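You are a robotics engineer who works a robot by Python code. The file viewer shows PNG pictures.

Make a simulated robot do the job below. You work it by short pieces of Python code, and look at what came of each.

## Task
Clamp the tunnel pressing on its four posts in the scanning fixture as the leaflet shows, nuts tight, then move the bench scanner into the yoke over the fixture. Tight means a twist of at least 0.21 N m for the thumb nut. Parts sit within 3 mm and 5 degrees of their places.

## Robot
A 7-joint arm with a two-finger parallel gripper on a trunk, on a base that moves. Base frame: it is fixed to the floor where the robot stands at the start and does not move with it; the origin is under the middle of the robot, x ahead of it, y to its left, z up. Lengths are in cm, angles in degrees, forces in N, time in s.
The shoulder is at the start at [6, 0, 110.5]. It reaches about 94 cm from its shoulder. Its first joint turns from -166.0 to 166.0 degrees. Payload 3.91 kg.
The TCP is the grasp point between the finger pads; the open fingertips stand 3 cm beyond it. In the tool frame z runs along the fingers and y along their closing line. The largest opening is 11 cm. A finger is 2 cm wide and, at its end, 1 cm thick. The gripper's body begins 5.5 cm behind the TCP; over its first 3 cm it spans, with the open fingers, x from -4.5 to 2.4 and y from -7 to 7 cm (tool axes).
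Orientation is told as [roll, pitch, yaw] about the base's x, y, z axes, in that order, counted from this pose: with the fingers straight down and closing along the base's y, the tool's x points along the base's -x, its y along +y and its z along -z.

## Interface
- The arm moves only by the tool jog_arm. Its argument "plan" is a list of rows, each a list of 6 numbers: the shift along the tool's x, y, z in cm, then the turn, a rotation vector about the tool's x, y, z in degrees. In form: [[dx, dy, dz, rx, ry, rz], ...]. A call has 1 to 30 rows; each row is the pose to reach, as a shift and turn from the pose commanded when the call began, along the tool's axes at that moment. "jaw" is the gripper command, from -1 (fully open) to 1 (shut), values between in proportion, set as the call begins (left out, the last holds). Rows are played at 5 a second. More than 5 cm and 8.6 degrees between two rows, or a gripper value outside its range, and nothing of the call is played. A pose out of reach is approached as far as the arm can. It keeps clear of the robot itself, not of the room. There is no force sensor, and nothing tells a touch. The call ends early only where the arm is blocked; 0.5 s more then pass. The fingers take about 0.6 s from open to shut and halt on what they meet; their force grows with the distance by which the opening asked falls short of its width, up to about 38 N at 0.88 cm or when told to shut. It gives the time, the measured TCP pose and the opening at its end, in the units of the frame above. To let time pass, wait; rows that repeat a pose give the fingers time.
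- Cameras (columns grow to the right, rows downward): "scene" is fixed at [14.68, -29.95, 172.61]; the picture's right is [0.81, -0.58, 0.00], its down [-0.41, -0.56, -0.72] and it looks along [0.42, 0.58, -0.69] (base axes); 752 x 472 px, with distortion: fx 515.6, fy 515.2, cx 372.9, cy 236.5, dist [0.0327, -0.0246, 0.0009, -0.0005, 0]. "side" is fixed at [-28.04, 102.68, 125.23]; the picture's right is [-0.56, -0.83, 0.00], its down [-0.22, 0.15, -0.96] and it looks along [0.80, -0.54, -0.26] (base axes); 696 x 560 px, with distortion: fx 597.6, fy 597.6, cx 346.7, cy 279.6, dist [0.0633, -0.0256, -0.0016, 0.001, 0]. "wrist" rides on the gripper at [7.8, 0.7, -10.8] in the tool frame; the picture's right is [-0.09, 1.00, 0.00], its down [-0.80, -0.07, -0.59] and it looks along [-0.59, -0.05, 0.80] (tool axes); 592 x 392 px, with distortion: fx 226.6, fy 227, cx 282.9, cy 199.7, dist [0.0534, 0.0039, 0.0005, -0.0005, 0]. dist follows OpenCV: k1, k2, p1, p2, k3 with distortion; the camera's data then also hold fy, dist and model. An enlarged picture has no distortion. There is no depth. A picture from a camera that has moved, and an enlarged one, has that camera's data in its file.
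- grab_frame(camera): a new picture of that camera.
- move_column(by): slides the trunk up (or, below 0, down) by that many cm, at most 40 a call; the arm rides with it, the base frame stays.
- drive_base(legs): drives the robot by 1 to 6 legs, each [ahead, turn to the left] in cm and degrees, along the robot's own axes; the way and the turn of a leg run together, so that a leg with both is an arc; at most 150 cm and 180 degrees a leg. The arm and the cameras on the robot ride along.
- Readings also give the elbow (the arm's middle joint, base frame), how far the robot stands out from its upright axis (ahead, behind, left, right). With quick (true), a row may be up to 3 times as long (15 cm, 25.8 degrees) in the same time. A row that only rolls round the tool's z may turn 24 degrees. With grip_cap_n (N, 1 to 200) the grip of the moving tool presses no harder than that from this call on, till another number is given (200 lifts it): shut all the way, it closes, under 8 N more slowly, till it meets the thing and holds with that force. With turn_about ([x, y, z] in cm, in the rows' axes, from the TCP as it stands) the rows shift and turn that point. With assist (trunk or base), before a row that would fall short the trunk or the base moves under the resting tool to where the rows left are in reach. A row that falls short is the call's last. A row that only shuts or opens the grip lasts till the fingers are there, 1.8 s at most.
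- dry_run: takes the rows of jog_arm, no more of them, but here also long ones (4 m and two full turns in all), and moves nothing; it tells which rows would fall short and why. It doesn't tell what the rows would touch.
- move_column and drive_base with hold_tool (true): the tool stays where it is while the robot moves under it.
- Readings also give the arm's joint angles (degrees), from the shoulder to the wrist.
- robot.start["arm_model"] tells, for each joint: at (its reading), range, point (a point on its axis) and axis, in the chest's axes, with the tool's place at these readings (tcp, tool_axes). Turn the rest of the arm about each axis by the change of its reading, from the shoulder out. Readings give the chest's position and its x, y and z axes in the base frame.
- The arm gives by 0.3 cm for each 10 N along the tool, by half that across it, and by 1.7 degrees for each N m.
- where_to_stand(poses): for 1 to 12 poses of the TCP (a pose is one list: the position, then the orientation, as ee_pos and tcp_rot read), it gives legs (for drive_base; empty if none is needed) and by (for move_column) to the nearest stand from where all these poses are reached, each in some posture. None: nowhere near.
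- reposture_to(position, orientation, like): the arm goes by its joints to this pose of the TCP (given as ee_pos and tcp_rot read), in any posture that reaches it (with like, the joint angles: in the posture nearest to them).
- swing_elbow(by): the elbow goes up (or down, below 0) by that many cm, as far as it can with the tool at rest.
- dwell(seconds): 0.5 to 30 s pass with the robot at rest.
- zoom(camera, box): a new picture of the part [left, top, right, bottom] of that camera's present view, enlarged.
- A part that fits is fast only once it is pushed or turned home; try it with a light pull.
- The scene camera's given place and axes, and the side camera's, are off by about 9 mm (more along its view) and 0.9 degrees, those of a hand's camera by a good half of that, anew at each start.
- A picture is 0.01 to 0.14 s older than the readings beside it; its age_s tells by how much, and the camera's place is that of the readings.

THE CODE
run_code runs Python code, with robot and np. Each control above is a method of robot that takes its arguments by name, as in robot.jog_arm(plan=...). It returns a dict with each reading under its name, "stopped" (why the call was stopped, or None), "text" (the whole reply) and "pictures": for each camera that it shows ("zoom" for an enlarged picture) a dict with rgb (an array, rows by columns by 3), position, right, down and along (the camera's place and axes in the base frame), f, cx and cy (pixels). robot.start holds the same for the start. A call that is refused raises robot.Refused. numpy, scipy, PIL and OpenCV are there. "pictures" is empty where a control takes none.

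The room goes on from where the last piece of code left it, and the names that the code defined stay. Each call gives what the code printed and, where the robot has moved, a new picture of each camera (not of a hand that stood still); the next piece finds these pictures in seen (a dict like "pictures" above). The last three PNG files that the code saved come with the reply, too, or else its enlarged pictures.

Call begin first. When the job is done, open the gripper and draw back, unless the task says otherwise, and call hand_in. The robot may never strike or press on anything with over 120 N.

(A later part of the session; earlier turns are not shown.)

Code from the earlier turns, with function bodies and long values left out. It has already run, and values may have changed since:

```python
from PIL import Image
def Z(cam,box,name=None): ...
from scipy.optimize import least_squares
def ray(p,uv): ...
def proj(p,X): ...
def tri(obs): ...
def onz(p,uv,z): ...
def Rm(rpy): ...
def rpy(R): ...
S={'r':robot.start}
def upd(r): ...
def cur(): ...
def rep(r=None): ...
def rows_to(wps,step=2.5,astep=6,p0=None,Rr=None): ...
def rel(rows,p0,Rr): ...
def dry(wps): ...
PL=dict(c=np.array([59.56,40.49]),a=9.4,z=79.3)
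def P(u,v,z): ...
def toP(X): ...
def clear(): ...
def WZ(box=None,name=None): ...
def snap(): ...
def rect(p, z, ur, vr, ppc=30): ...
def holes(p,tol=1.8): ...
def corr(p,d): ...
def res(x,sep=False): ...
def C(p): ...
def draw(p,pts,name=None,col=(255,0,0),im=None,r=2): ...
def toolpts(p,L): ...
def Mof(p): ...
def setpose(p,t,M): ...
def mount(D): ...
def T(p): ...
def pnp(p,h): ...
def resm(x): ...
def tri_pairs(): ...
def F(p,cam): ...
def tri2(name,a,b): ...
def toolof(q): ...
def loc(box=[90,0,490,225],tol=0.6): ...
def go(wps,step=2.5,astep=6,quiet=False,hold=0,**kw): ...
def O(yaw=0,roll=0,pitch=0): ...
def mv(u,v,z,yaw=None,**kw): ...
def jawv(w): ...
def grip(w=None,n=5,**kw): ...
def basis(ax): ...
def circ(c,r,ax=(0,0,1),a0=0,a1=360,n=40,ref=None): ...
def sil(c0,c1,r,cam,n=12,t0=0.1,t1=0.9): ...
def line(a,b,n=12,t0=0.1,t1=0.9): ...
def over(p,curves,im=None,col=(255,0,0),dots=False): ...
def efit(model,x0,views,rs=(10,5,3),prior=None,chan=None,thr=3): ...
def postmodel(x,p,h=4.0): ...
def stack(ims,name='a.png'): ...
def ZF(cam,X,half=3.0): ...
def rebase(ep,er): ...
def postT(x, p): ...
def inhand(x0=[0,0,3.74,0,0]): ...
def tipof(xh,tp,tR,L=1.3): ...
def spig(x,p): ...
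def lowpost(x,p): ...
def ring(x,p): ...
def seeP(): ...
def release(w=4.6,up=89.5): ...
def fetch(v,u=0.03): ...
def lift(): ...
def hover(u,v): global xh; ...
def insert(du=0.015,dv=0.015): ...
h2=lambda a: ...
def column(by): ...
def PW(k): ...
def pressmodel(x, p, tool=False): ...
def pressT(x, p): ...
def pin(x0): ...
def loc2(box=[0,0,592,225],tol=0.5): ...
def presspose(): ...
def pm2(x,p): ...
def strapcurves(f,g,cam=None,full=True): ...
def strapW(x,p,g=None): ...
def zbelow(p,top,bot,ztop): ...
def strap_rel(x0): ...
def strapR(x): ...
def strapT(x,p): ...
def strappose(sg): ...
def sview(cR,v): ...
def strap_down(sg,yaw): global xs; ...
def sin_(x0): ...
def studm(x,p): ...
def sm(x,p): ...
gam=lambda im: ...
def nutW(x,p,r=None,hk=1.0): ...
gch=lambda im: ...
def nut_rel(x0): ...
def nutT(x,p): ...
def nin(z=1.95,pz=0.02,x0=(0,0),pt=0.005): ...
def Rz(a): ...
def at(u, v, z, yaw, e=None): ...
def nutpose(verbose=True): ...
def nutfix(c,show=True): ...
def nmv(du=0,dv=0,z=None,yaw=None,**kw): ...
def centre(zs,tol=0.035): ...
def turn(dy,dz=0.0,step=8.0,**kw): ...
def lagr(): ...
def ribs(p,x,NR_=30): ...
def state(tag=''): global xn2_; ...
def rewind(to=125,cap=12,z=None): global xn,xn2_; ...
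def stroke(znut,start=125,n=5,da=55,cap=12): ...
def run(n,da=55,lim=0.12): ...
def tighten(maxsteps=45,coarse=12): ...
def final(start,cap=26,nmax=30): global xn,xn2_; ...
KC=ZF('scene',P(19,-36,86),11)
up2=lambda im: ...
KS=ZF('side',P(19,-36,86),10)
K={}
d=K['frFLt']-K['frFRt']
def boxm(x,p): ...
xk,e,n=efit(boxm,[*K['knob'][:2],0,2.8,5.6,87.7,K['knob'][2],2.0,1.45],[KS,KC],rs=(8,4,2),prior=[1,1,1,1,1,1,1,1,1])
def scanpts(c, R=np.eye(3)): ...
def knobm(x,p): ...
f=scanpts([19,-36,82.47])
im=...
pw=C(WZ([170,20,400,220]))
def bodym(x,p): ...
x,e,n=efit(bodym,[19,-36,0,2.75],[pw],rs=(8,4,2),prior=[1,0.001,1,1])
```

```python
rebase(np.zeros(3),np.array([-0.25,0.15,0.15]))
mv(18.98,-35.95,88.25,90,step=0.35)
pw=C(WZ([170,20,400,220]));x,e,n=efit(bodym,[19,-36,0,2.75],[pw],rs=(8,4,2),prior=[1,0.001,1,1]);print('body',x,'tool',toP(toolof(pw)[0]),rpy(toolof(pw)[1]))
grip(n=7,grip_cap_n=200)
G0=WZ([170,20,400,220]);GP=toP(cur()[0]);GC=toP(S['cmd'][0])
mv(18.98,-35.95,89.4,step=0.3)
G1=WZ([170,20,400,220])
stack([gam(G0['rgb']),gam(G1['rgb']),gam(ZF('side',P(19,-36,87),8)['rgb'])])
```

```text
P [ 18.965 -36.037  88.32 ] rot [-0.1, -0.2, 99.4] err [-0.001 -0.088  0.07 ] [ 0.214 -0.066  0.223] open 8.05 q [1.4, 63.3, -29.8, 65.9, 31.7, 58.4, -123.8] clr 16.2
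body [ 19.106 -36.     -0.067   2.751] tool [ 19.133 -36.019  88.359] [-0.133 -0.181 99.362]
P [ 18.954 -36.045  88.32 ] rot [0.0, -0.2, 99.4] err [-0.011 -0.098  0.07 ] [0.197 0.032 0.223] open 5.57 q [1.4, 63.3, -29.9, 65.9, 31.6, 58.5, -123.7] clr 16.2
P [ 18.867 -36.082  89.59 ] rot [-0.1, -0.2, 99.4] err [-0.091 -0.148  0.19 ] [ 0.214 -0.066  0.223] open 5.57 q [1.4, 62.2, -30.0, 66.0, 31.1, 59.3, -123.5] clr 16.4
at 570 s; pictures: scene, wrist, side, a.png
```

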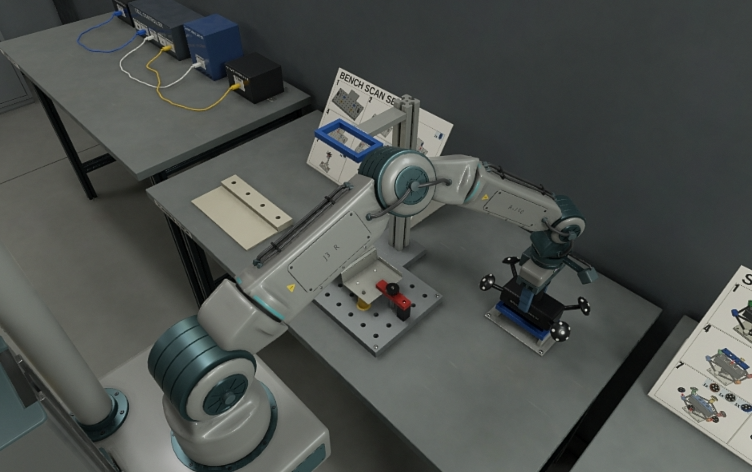

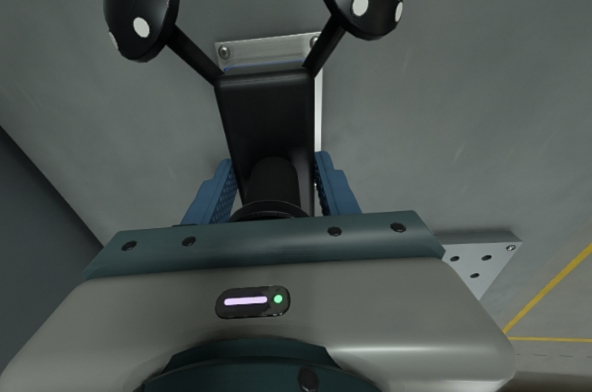

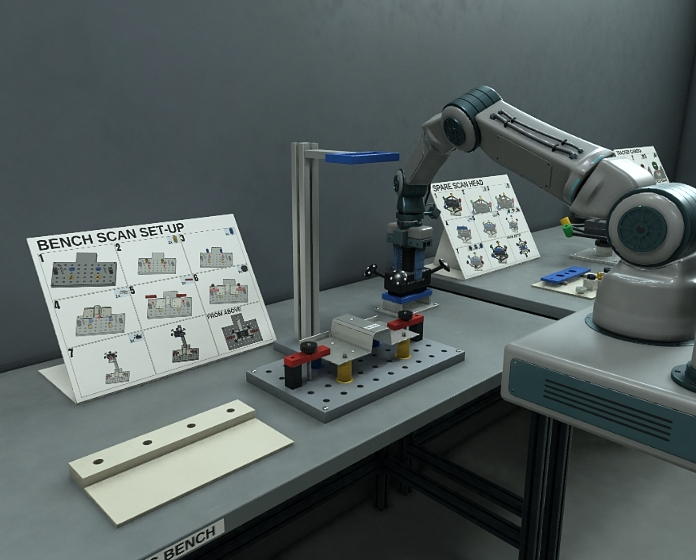

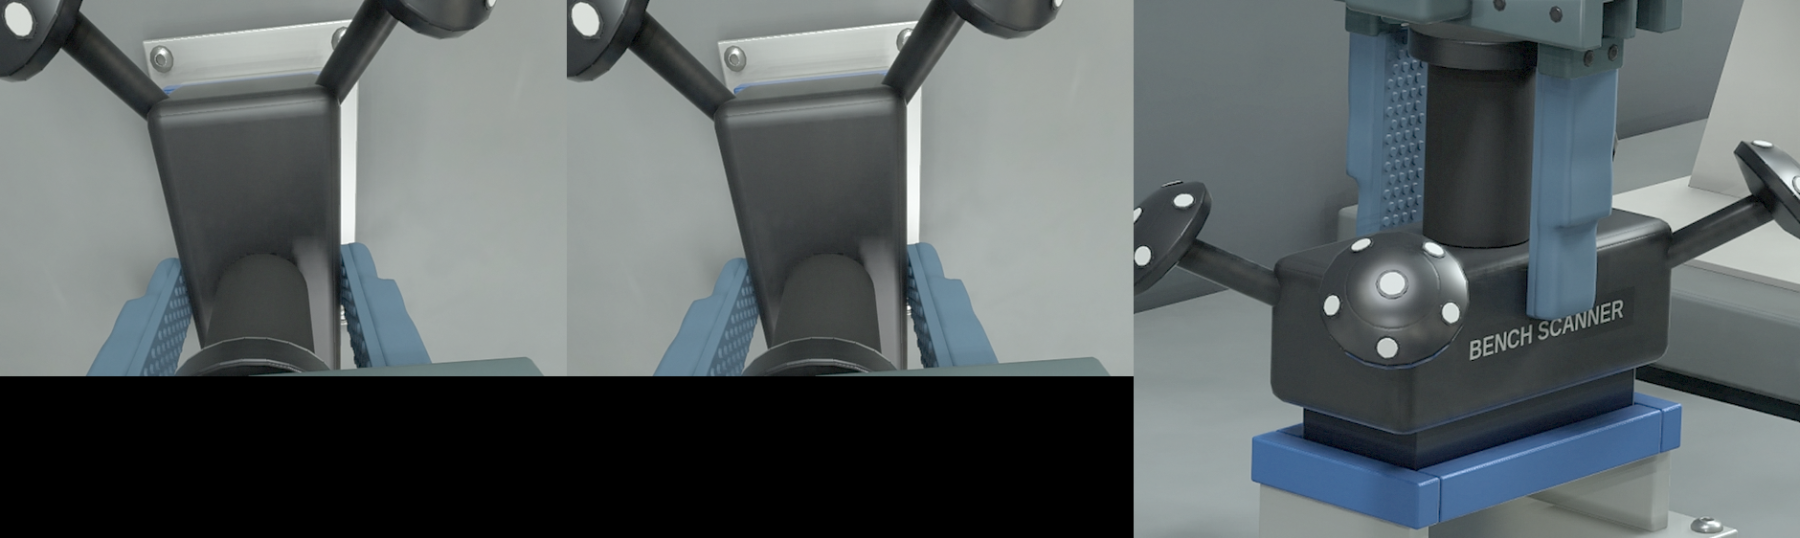

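```python
mv(18.98,-35.95,92,step=0.6,quiet=True);mv(18.98,-35.95,96,step=1)
G1=WZ([170,20,400,220]);VN=ZF('side',P(19,-36,88),7)
Image.fromarray(up2(gam(VN['rgb']))).save('a.png')
print(dry([(P(14,-35,106),O(90)),(P(4,-32,122),O(90)),(P(0,-24,131.5),O(90)),(P(0,0,131.5),O(90)),(P(0,0,125),O(90))]))
```

```text
P [ 18.944 -35.983  95.97 ] rot [0.0, -0.3, 99.4] err [-0.031 -0.038 -0.03 ] [0.296 0.048 0.223] open 5.57 q [0.3, 57.4, -32.5, 64.9, 30.0, 65.6, -122.7] clr 17.6
every row is in reach
at 572 s; pictures: scene, wrist, side, a.png
```

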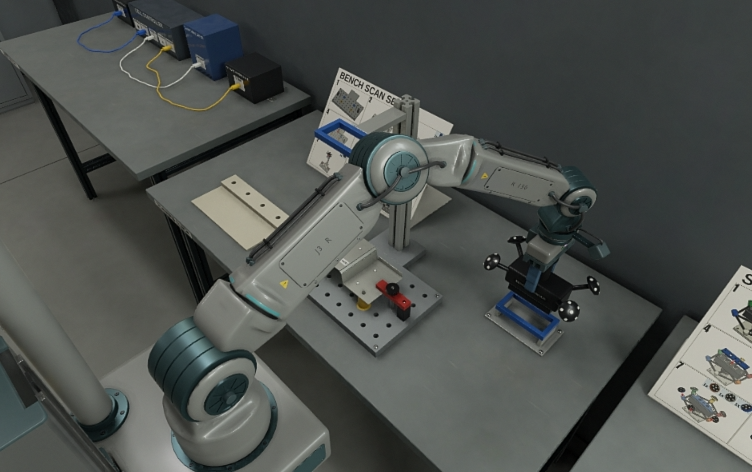

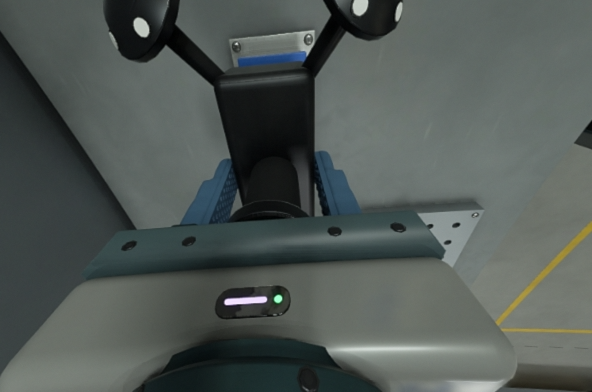

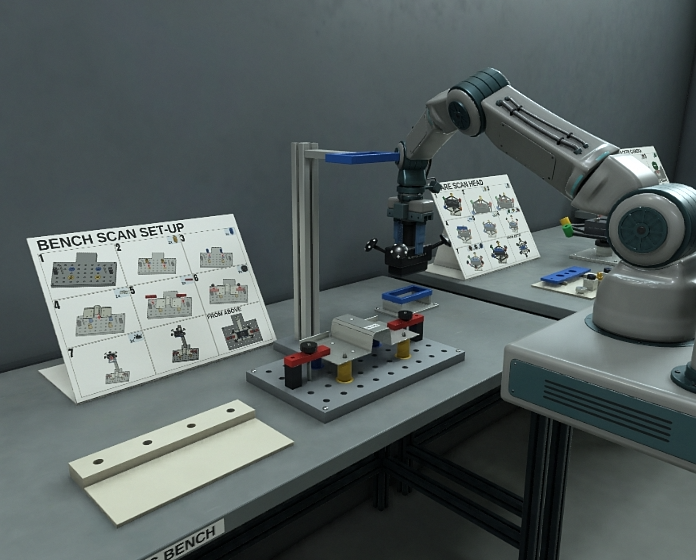

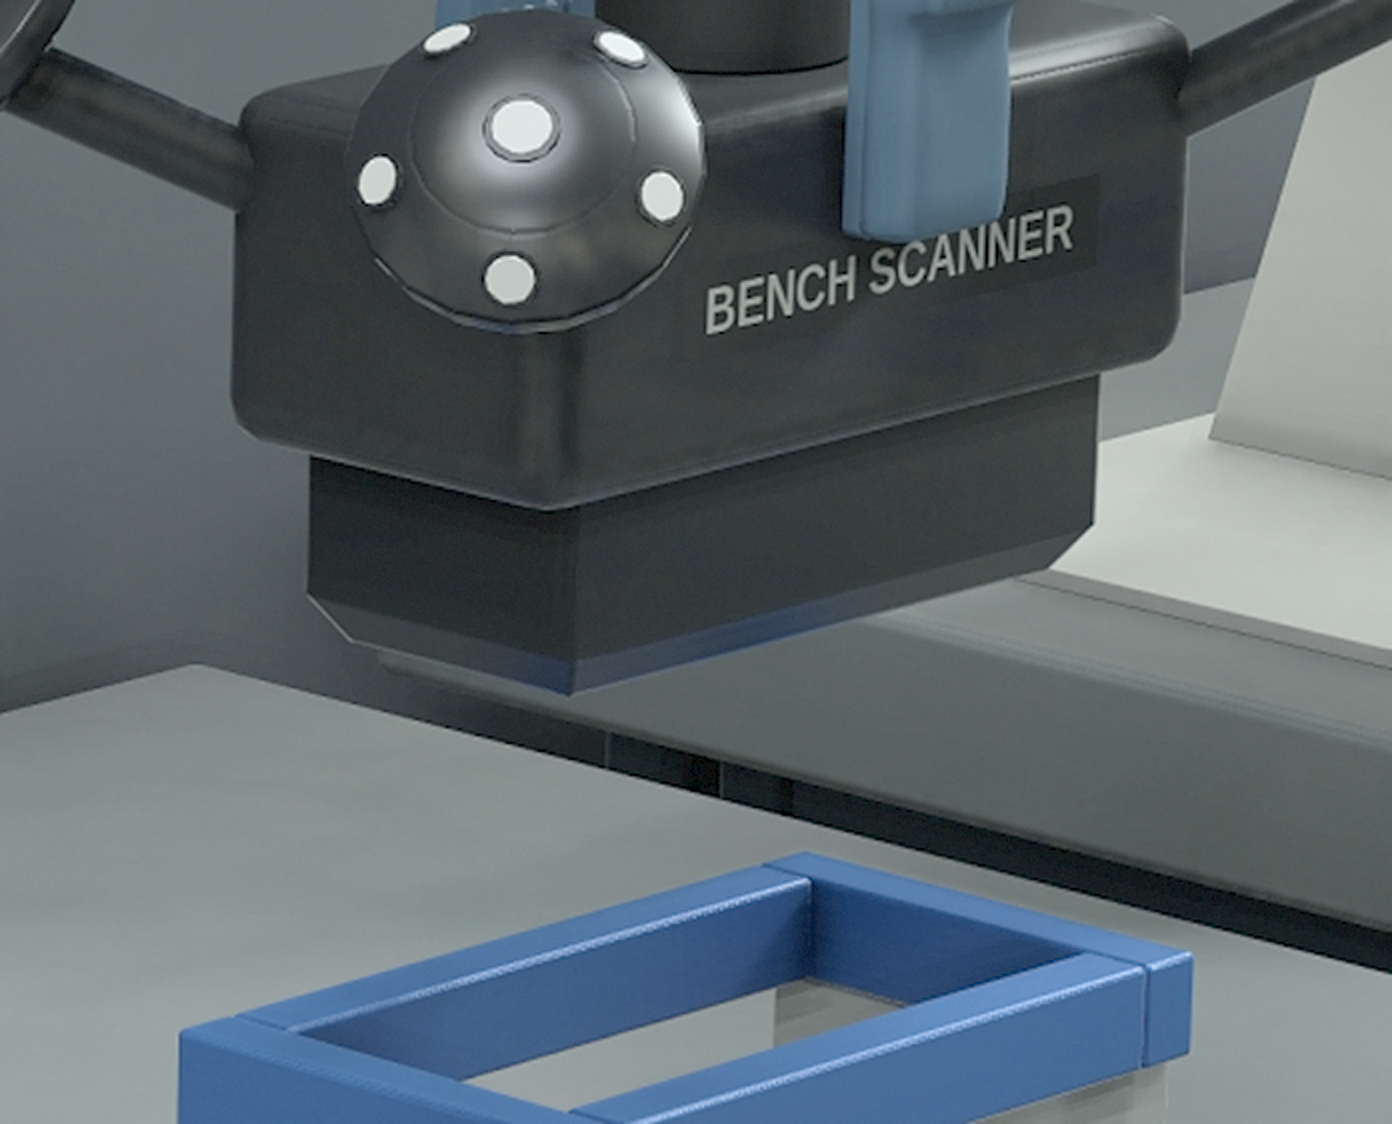

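```python
go([(P(14,-35,106),O(90)),(P(4,-32,122),O(90)),(P(0,-24,131.5),O(90))],step=2)
go([(P(0,0,131.5),O(90)),(P(0,0,128.6),O(90))],step=1.5,hold=1)
G2=WZ([170,20,400,220])
YS=ZF('side',P(0,0,121),5.5);YC=ZF('scene',P(0,0,122),8)
Image.fromarray(up2(gam(YS['rgb']))).save('a.png');stack([gam(G2['rgb']),gam(YC['rgb'])],'b.png')
```

```text
P [ -0.053 -24.091 131.57 ] rot [0.0, -0.3, 99.4] err [-0.038 -0.098  0.07 ] [0.296 0.048 0.223] open 5.57 q [-24.5, 10.4, -39.9, 79.9, 6.8, 92.1, -104.7] clr 36.0
P [ -0.195  -0.203 128.76 ] rot [0.0, -0.2, 99.4] err [-0.16  -0.231  0.16 ] [0.197 0.032 0.223] open 5.57 q [-45.0, 14.1, -30.0, 79.0, 7.1, 88.6, -74.4] clr 30.1
at 582 s; pictures: scene, wrist, side, a.png, b.png
```

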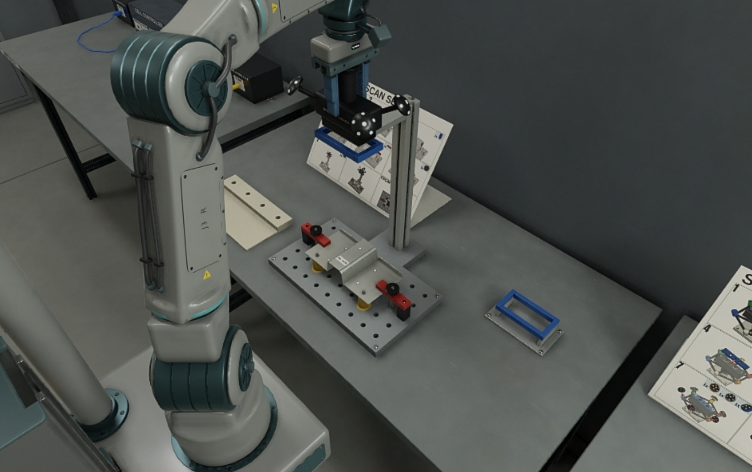

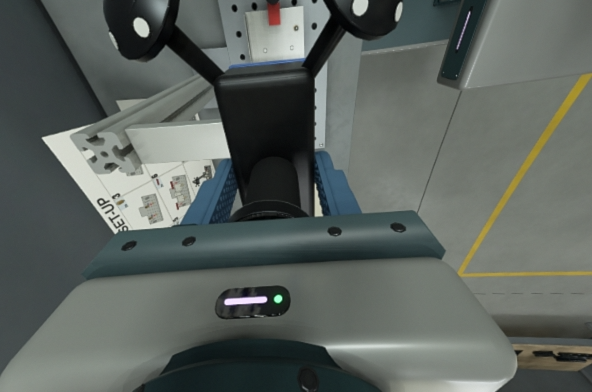

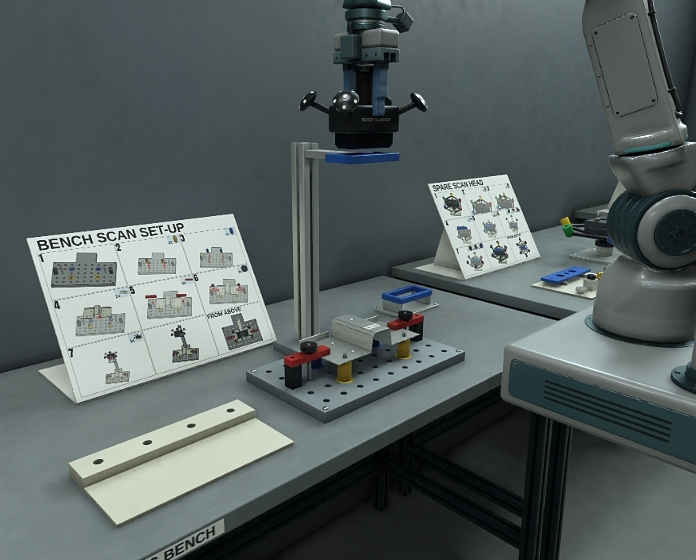

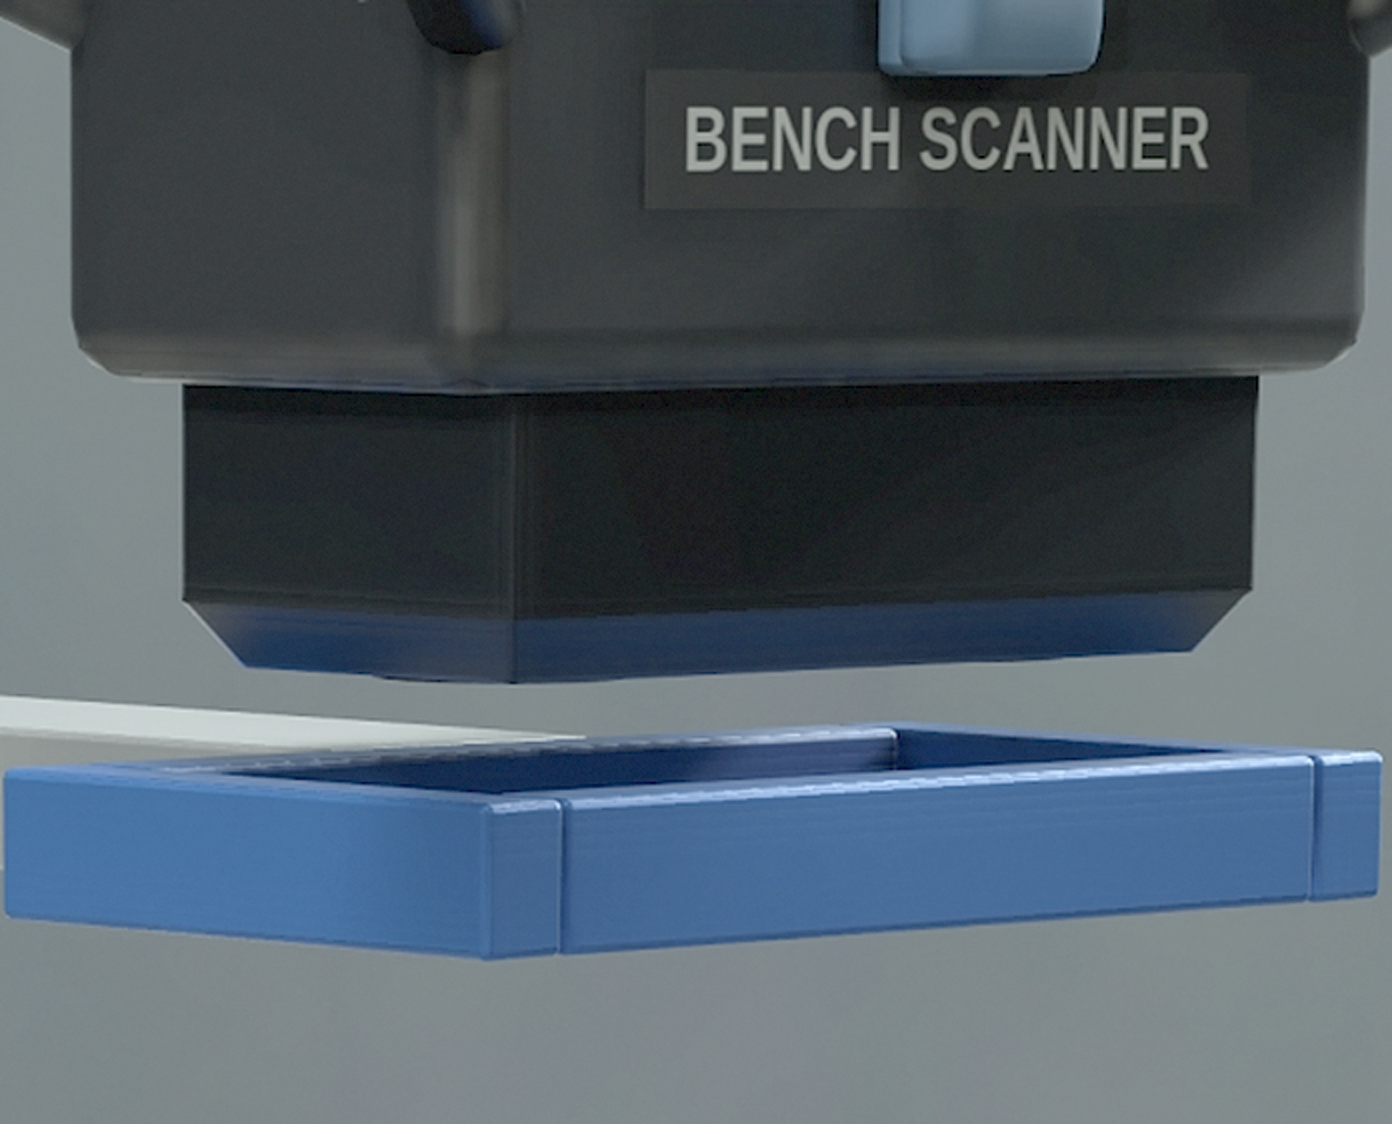

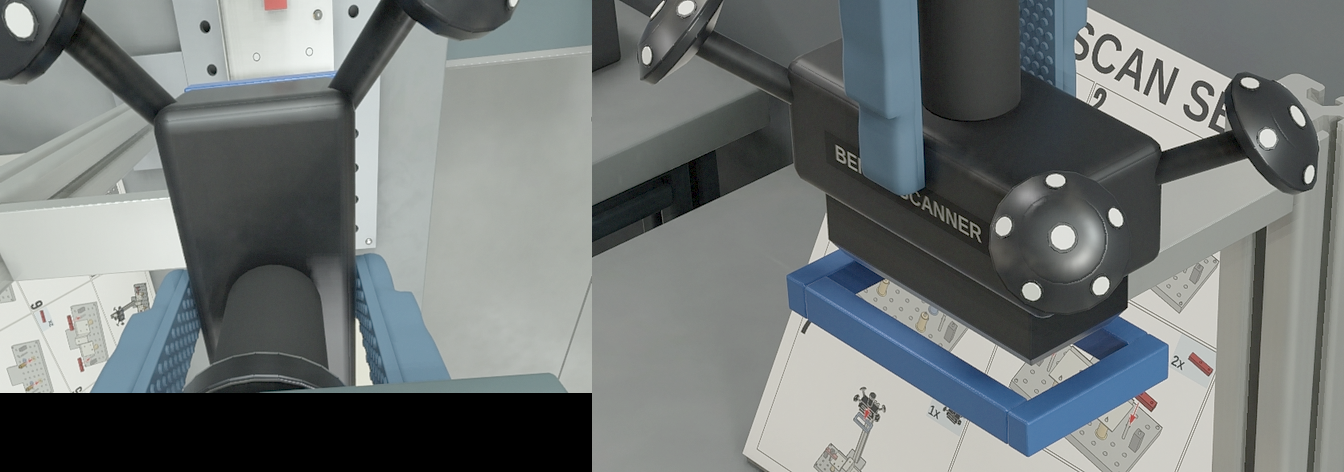

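```python
def rectedges(x,p,h,kind):
    u,v,z,yaw,a,b=x[:6];f=scanpts([u,v,z],Rz(yaw));L=lambda A,B,n=10:f(line(A,B,n=n));side=abs(p['position'][1]-102)<3
    if kind=='nose':
        if side: return [L([a,b,0],[a,b,h]),L([-a,-b,0],[-a,-b,h]),L([a,b,0],[-a,b,0]),L([-a,b,0],[-a,-b,0],16)]
        return [L([-a,b,0],[-a,b,h*0.8]),L([a,-b,0],[a,-b,h*0.6]),L([-a,b,0],[-a,-b,0],16),L([-a,-b,0],[a,-b,0])]
    if side: return [L([a,b,0],[a,b,-h]),L([-a,-b,0],[-a,-b,-h]),L([a,b,-h],[-a,b,-h]),L([-a,b,-h],[-a,-b,-h],16)]
    return [L([-a,b,0],[-a,b,-h]),L([a,-b,0],[a,-b,-h]),L([-a,b,-h],[-a,-b,-h],16),L([-a,-b,-h],[a,-b,-h]),L([-a,b,0],[-a+1.5,b,0],6),L([a,-b,0],[a,-b+1.5,0],6)]
def init(obs):
    def f(x):
        g=scanpts(x[:3],Rz(x[3]));return np.concatenate([proj(p,g([sa*x[4],sb*x[5],0]))-uv for p,sa,sb,uv in obs])
    s=least_squares(f,[0,0,120,0,2.5,5]);return s.x,np.abs(s.fun).max()
xN,e=init([(YS,1,1,h2((184,601))),(YS,-1,1,h2((514,619))),(YS,-1,-1,h2((1252,589))),(YC,-1,1,(237,243)),(YC,-1,-1,(439,360)),(YC,1,-1,(535,311))]);print(xN,e)
xY,e=init([(YS,1,1,h2((4,771))),(YS,-1,1,h2((490,802))),(YS,-1,-1,h2((1383,752))),(YC,-1,1,(196,275)),(YC,-1,-1,(436,428)),(YC,1,-1,(576,346))]);print(xY,e)
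xN,e,n=efit(lambda x,p:rectedges(x,p,1.8,'nose'),xN,[YS,YC],rs=(4,3,2),chan=gch,thr=1.5);print('nose',xN,e,n)
xY,e,n=efit(lambda x,p:rectedges(x,p,1.3,'yoke'),xY,[YS,YC],rs=(4,3,2),chan=gch,thr=1.5);print('yoke',xY,e,n)
stack([over(dict(v,rgb=gam(v['rgb'])),rectedges(xN,v,1.8,'nose')+rectedges(xY,v,1.3,'yoke'),dots=True) for v in (YS,YC)])
```

```text
[ -0.085  -0.235 120.817   0.026   2.183   4.978] 2.639529492479028
[ -0.001  -0.06  119.281  -0.123   3.238   6.028] 3.280699192793236
nose [ -0.081  -0.205 120.829  -0.104   2.177   4.99 ] 0.19474263817872323 92
yoke [  0.031   0.03  119.236  -0.514   3.268   6.036] 0.2815547263356485 94
at 582 s; pictures: a.png
```

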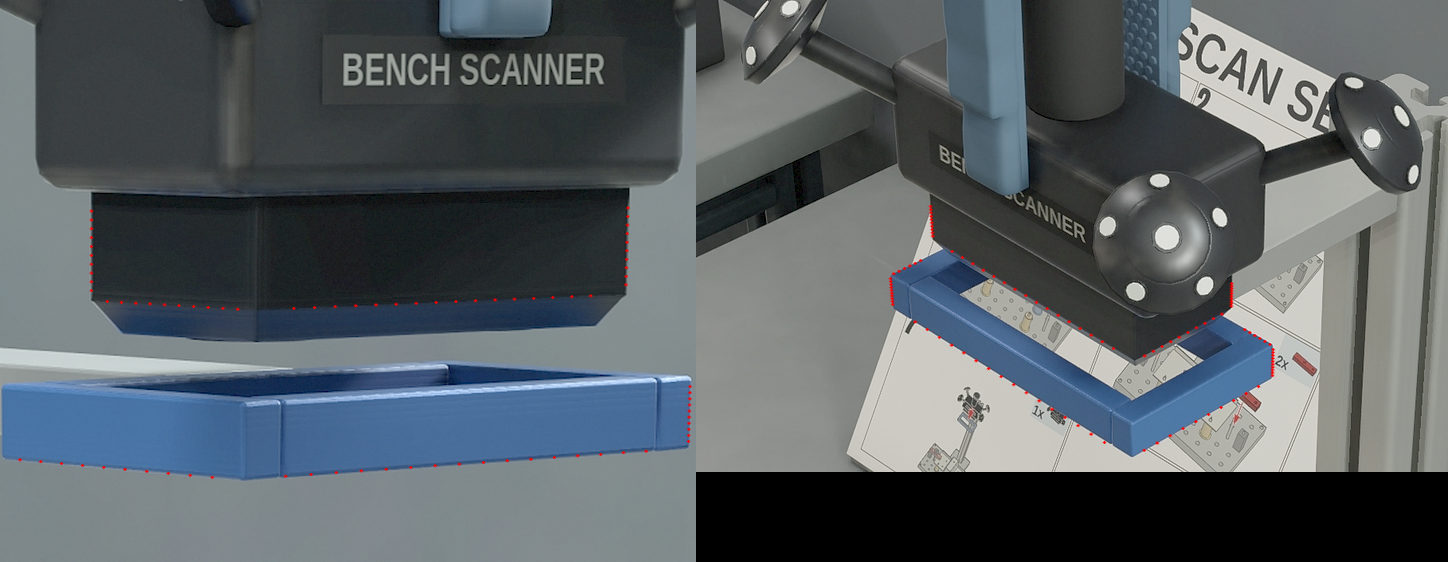

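```python
def nosefit(x0):
    ys=ZF('side',P(0,0,121),6);yc=ZF('scene',P(0,0,122),8)
    x,e,n=efit(lambda x,p:rectedges(x,p,1.8,'nose'),x0,[ys,yc],rs=(7,3,2),chan=gch,thr=1.5,prior=[1,1,1,2,0.002,0.002]);print('nose',x,round(e,2),n);return x,ys,yc
u_,v_=0.09,0.18
mv(u_,v_,128.0,step=0.3);x,ys,yc=nosefit(xN+[0.09,0.18,-0.6,0,0,0])
u_+=0.7*(0-x[0]);v_+=0.7*(-0.03-x[1])
for z in (127.5,127.0,126.5,126.0,125.5,125.15,124.9):
    r=mv(u_,v_,z,step=0.3)
    if z>125.3 and cur()[0][2]-z>0.35: print('RESISTS');break
YS2=ZF('side',P(0,0,121),6);YC2=ZF('scene',P(0,0,122),8)
stack([gam(YS2['rgb']),gam(YC2['rgb'])])
```

```text
P [ -0.203   0.062 128.12 ] rot [-0.1, -0.2, 99.4] err [-0.27  -0.163  0.12 ] [ 0.214 -0.066  0.223] open 5.57 q [-45.2, 14.1, -29.8, 79.9, 7.1, 87.7, -74.1] clr 29.5
nose [ -0.077   0.039 120.246   0.061   2.177   4.99 ] 0.18 98
P [ -0.144   0.113 127.67 ] rot [0.0, -0.2, 99.4] err [-0.281 -0.064  0.17 ] [0.197 0.032 0.223] open 5.57 q [-45.1, 14.2, -29.7, 80.6, 7.1, 87.0, -74.2] clr 29.1
P [ -0.034   0.166 127.05 ] rot [0.0, -0.2, 99.4] err [-0.181  0.006  0.05 ] [0.197 0.032 0.223] open 5.57 q [-45.1, 14.1, -29.6, 81.6, 7.1, 86.0, -74.2] clr 28.6
P [ -0.012   0.112 126.6  ] rot [0.0, -0.2, 99.4] err [-0.151 -0.044  0.1  ] [0.197 0.032 0.223] open 5.57 q [-45.1, 14.1, -29.5, 82.4, 7.0, 85.2, -74.2] clr 28.2
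P [ -0.035   0.157 126.13 ] rot [-0.1, -0.2, 99.4] err [-0.181 -0.004  0.13 ] [ 0.214 -0.066  0.223] open 5.57 q [-47.8, 14.5, -32.8, 83.1, 7.9, 84.6, -74.9] clr 27.8
P [ -0.036   0.025 125.68 ] rot [0.0, -0.2, 99.4] err [-0.161 -0.134  0.18 ] [0.197 0.032 0.223] open 5.57 q [-47.7, 14.4, -32.6, 84.0, 7.9, 83.8, -75.0] clr 27.4
P [ -0.058   0.079 125.33 ] rot [-0.1, -0.2, 99.4] err [-0.191 -0.084  0.18 ] [ 0.214 -0.066  0.223] open 5.57 q [-47.6, 14.4, -32.6, 84.5, 7.9, 83.2, -75.0] clr 27.0
P [ -0.004   0.04  125.25 ] rot [-0.1, -0.2, 99.4] err [-0.131 -0.114  0.35 ] [ 0.214 -0.066  0.223] open 5.57 q [-47.6, 14.5, -32.5, 84.6, 7.9, 83.0, -75.0] clr 26.9
at 588 s; pictures: scene, wrist, side, a.png
```

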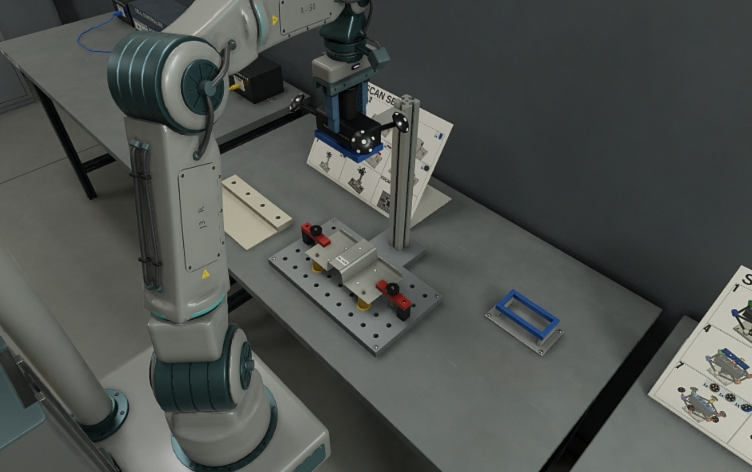

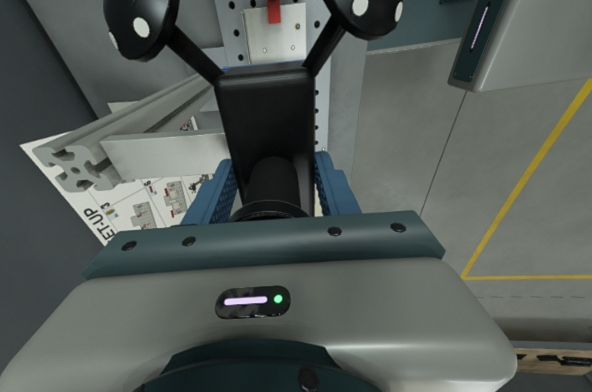

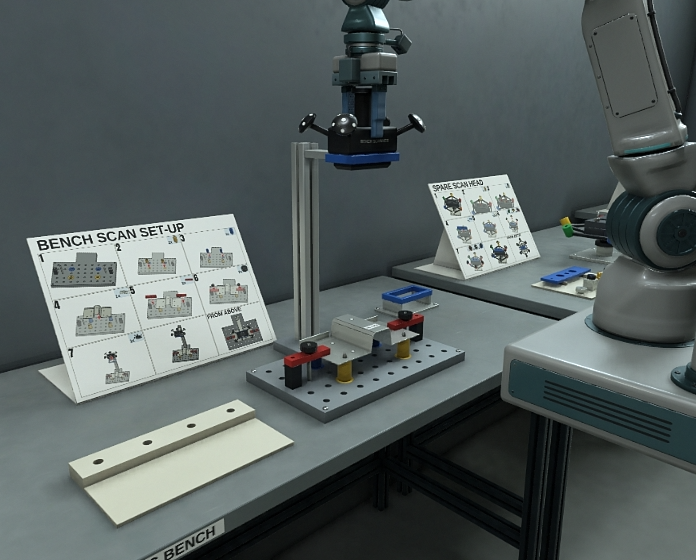

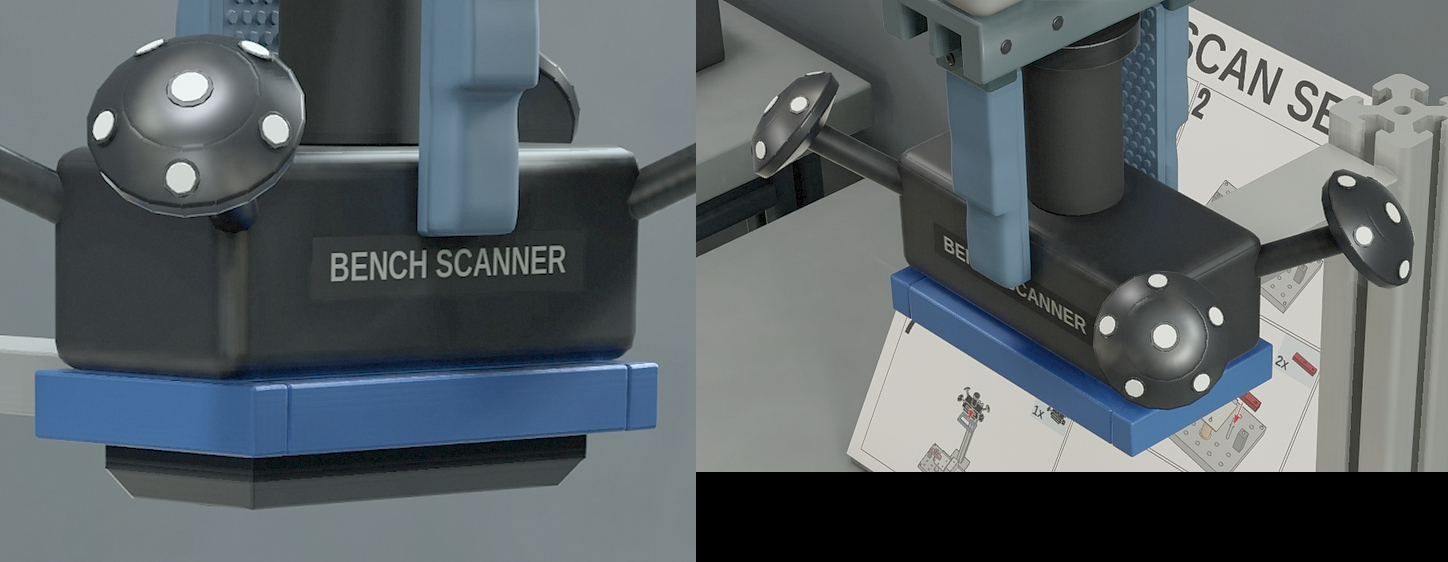

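```python
mv(u_,v_,124.7,step=0.2);mv(u_,v_,125.1,quiet=True)
grip(8.5,n=5)
mv(u_,v_,135.5,step=1.2)
go([(P(-12,-12,137),O(60)),(P(-15,-24,134),O(10))],step=2.5,jaw=-1.0)
YS2=ZF('side',P(0,0,123),9);YC2=ZF('scene',P(0,0,123),10)
stack([gam(YS2['rgb']),gam(YC2['rgb'])])
FS=ZF('side',P(0,0,83),11);FC=ZF('scene',P(0,0,83),14)
stack([FS['rgb'],FC['rgb']],'b.png')
```

```text
P [ -0.04    0.005 125.25 ] rot [-0.1, -0.2, 99.5] err [-0.161 -0.154  0.55 ] [ 0.214 -0.066  0.323] open 5.57 q [-47.6, 14.5, -32.5, 84.6, 7.9, 83.0, -75.1] clr 26.9
P [ -0.12    0.008 125.14 ] rot [-0.1, -0.2, 99.4] err [-0.241 -0.164  0.04 ] [ 0.214 -0.066  0.223] open 8.48 q [-47.6, 14.4, -32.4, 84.6, 7.9, 83.1, -75.0] clr 26.8
P [  0.03    0.187 135.5  ] rot [-0.1, -0.2, 99.4] err [-0.121  0.036  0.   ] [ 0.214 -0.066  0.223] open 8.48 q [-43.5, 17.0, -31.4, 63.9, 9.1, 101.2, -75.0] clr 34.5
P [-15.224 -24.071 134.1  ] rot [0.1, -0.1, 18.9] err [-0.21  -0.106  0.1  ] [ 0.127 -0.062 -0.277] open 10.98 q [-34.8, -17.7, -33.9, 99.0, -9.7, 95.7, -8.4] clr 41.9
at 597 s; pictures: scene, wrist, side, a.png, b.png
```

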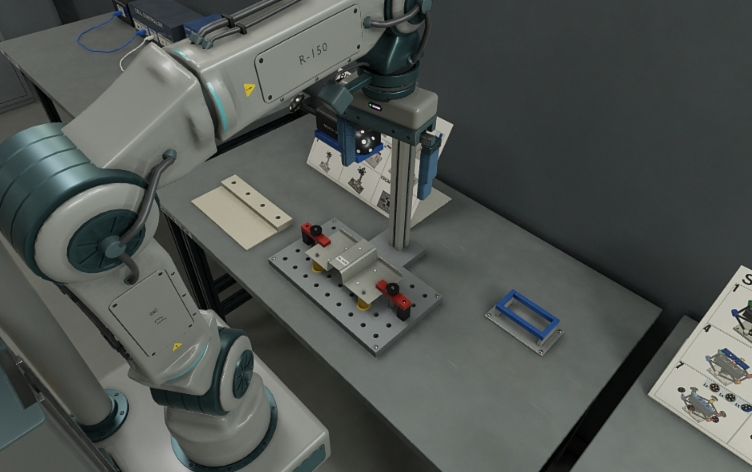

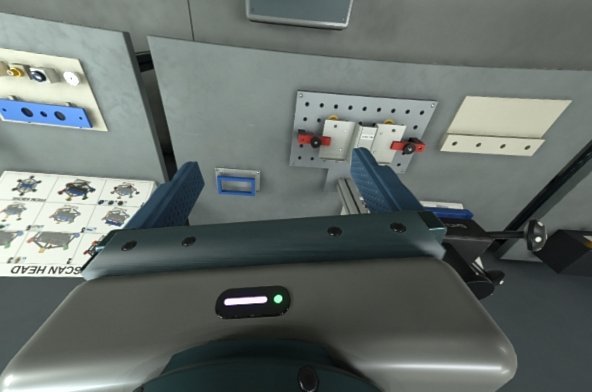

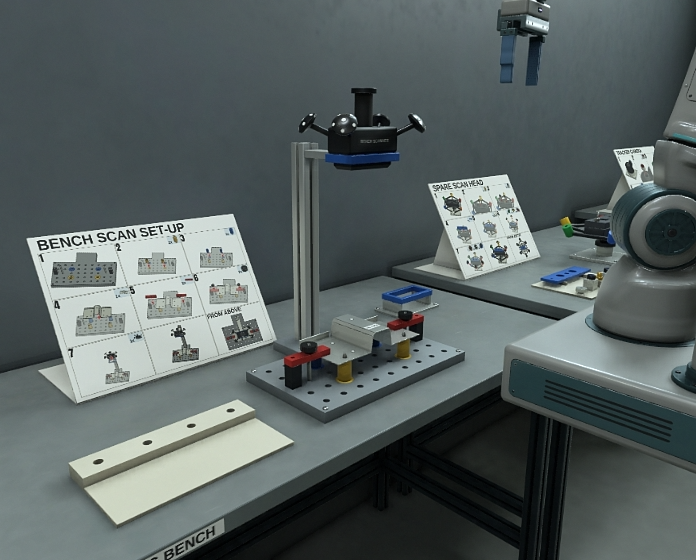

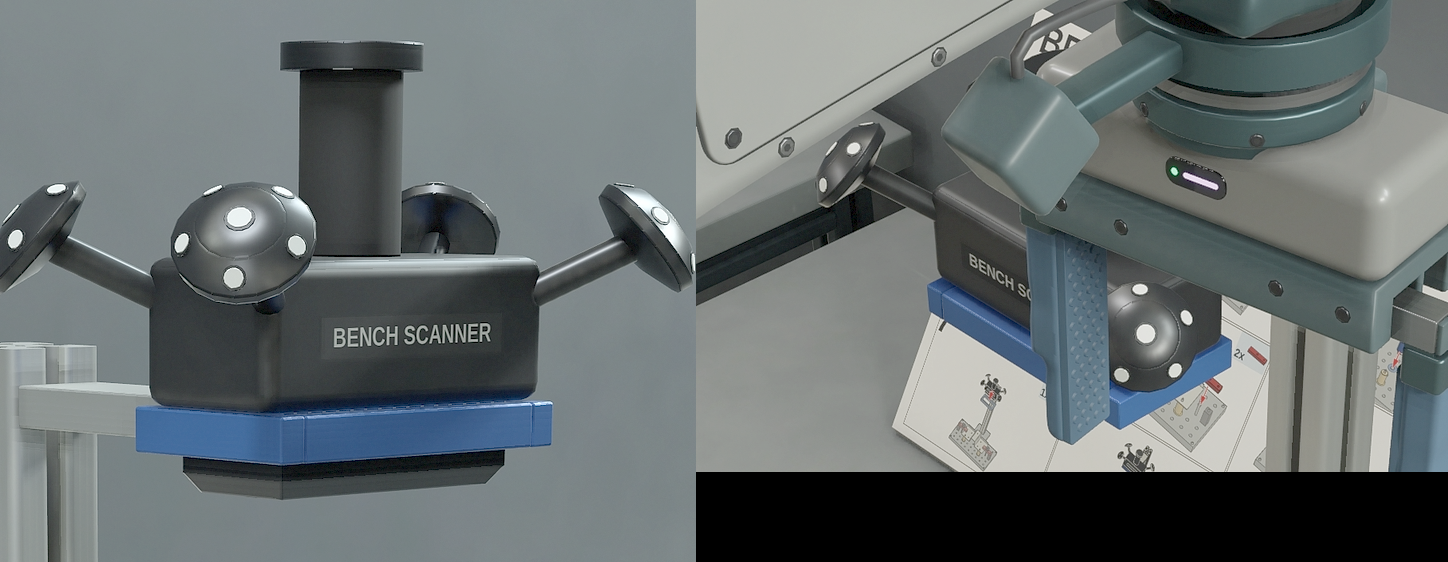

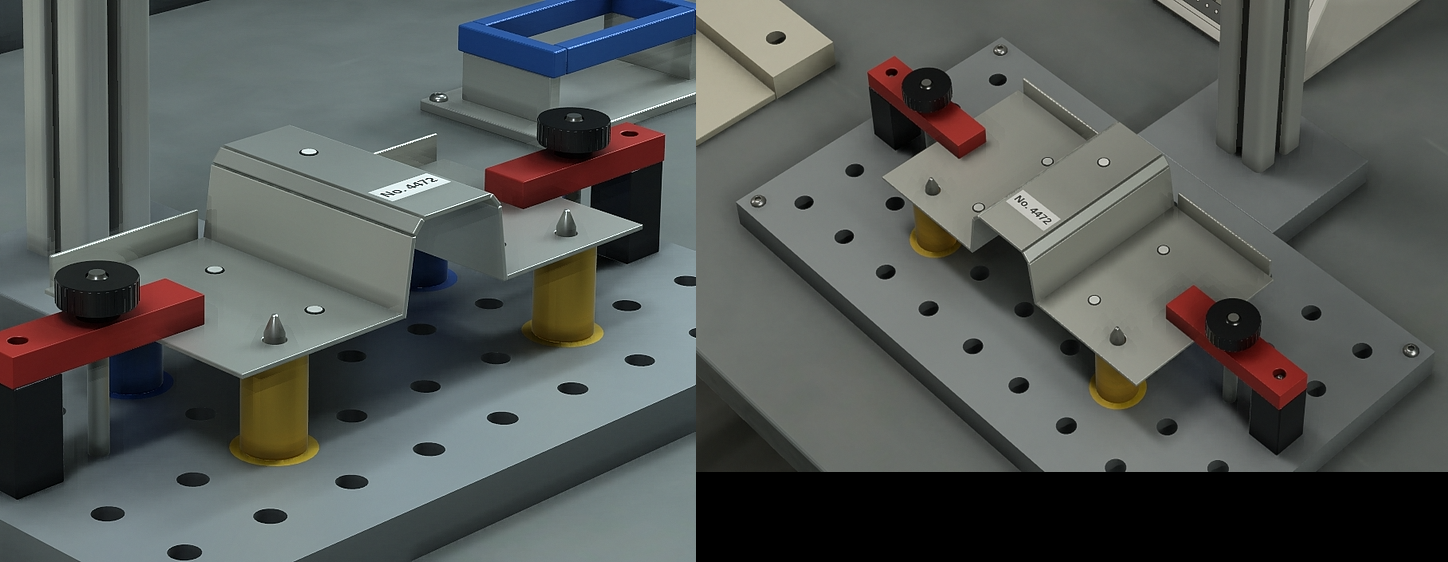

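```python
upd(robot.dwell(seconds=5))
FS=ZF('side',P(0,0,83),11);FC=ZF('scene',P(0,0,83),14)
for k,a,b in [('dotT (2.5,0,87.7)',(309,152),(1103-696,162)),('dotLb (2.5,5,84.1)',(214,269),(1047-696,161)),('dotLf (-3,5,84.1)',(314,309),(978-696,207)),('heel L (0,16.6,85.3)',(17,340),(891-696,72)),('heel R (0,-16.6,85.3)',(627,133),(1279-696,374)),('stud L',(98,272),(926-696,83)),('stud R',(575,116),(1233-696,317))]:
    X,e=tri([(FS,a),(FC,b)]);print(k,toP(X),round(e,2))
ims=[]
for cam in('scene','side'):
    a=robot.start['pictures'][cam]['rgb'].astype(int);b=robot.grab_frame(camera=cam)['pictures'][cam]['rgb'].astype(int)
    ims.append(np.clip(np.abs(a-b)*3,0,255).astype(np.uint8))
stack(ims);rep()
```

```text
dotT (2.5,0,87.7) [ 2.512 -0.049 87.729] 0.01
dotLb (2.5,5,84.1) [ 2.545  4.961 84.146] 0.0
dotLf (-3,5,84.1) [-2.963  4.973 84.151] 0.0
heel L (0,16.6,85.3) [ 0.054 16.612 85.317] 0.0
heel R (0,-16.6,85.3) [ -0.022 -16.573  85.285] 0.04
stud L [-0.034 12.946 86.912] 0.0
stud R [ -0.033 -13.014  86.917] 0.04
t 602.0 pos [48.07, 12.67, 133.99] rot [0.0, -0.1, 19.2] open 10.98 q [-34.8, -17.6, -34.0, 98.9, -9.7, 95.7, -8.6] elb [13.95, 7.3, 147.27]
at 602 s; pictures: scene, wrist, side, a.png
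```

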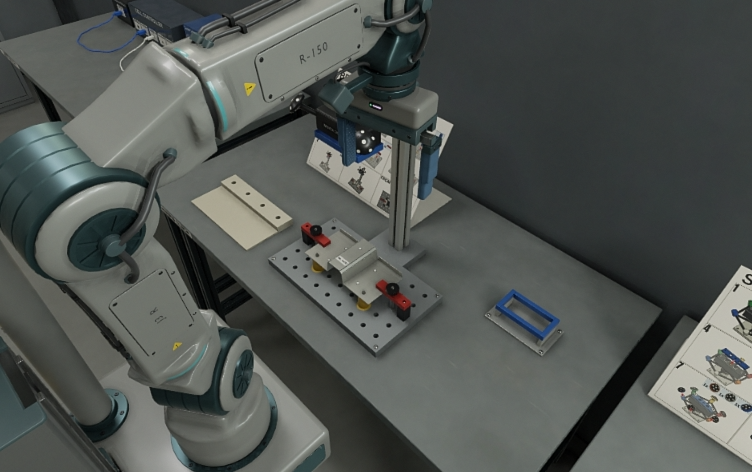

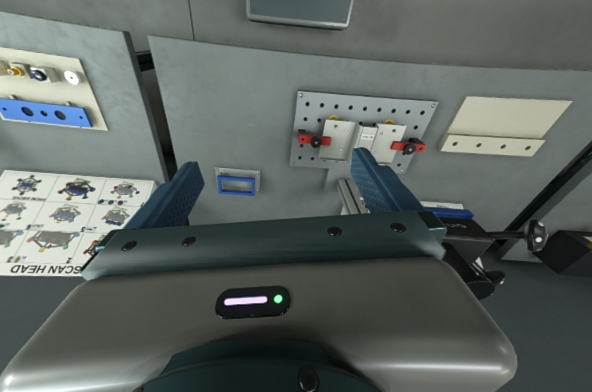

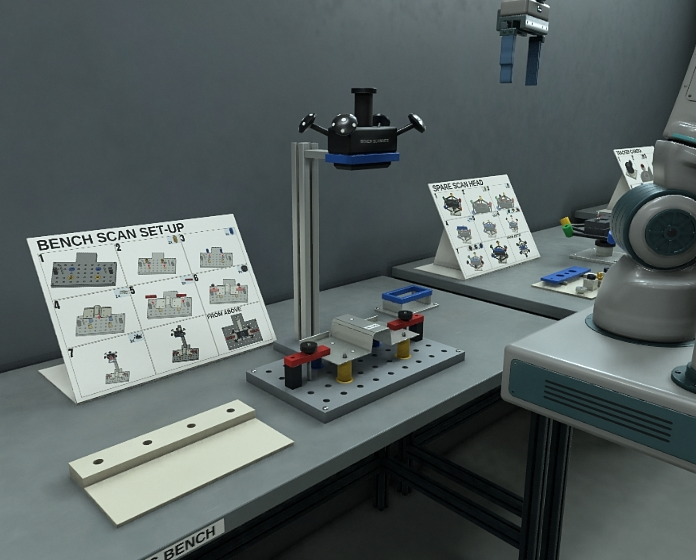

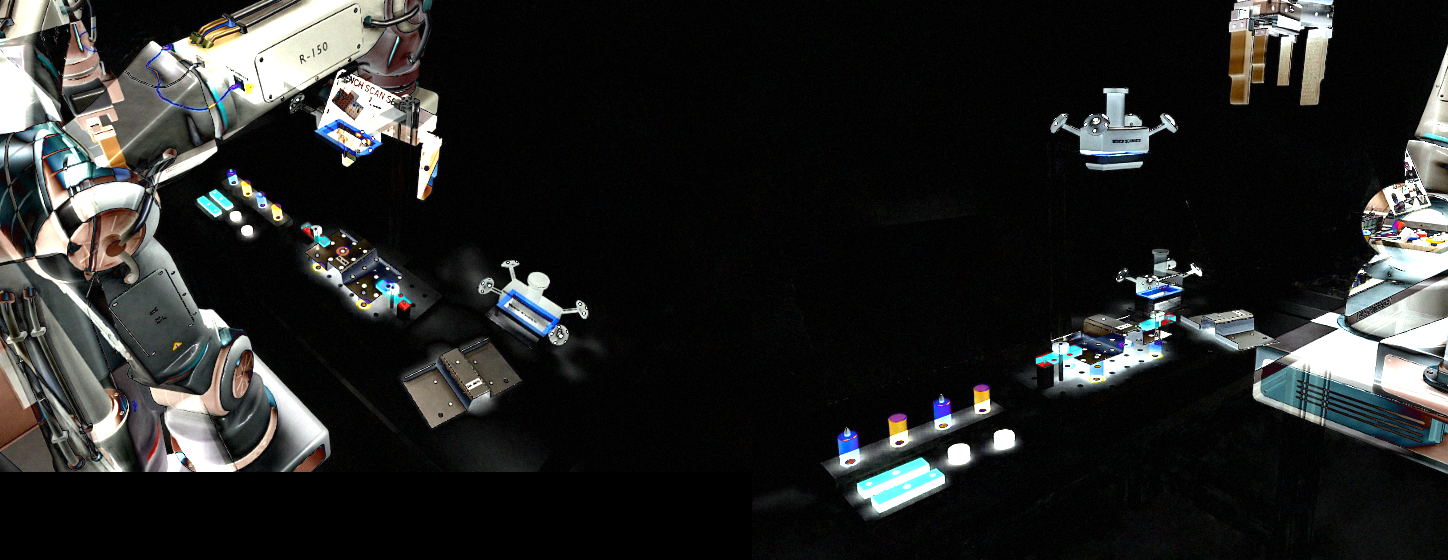

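Request:
hand_in()

```text
Handed in.
```

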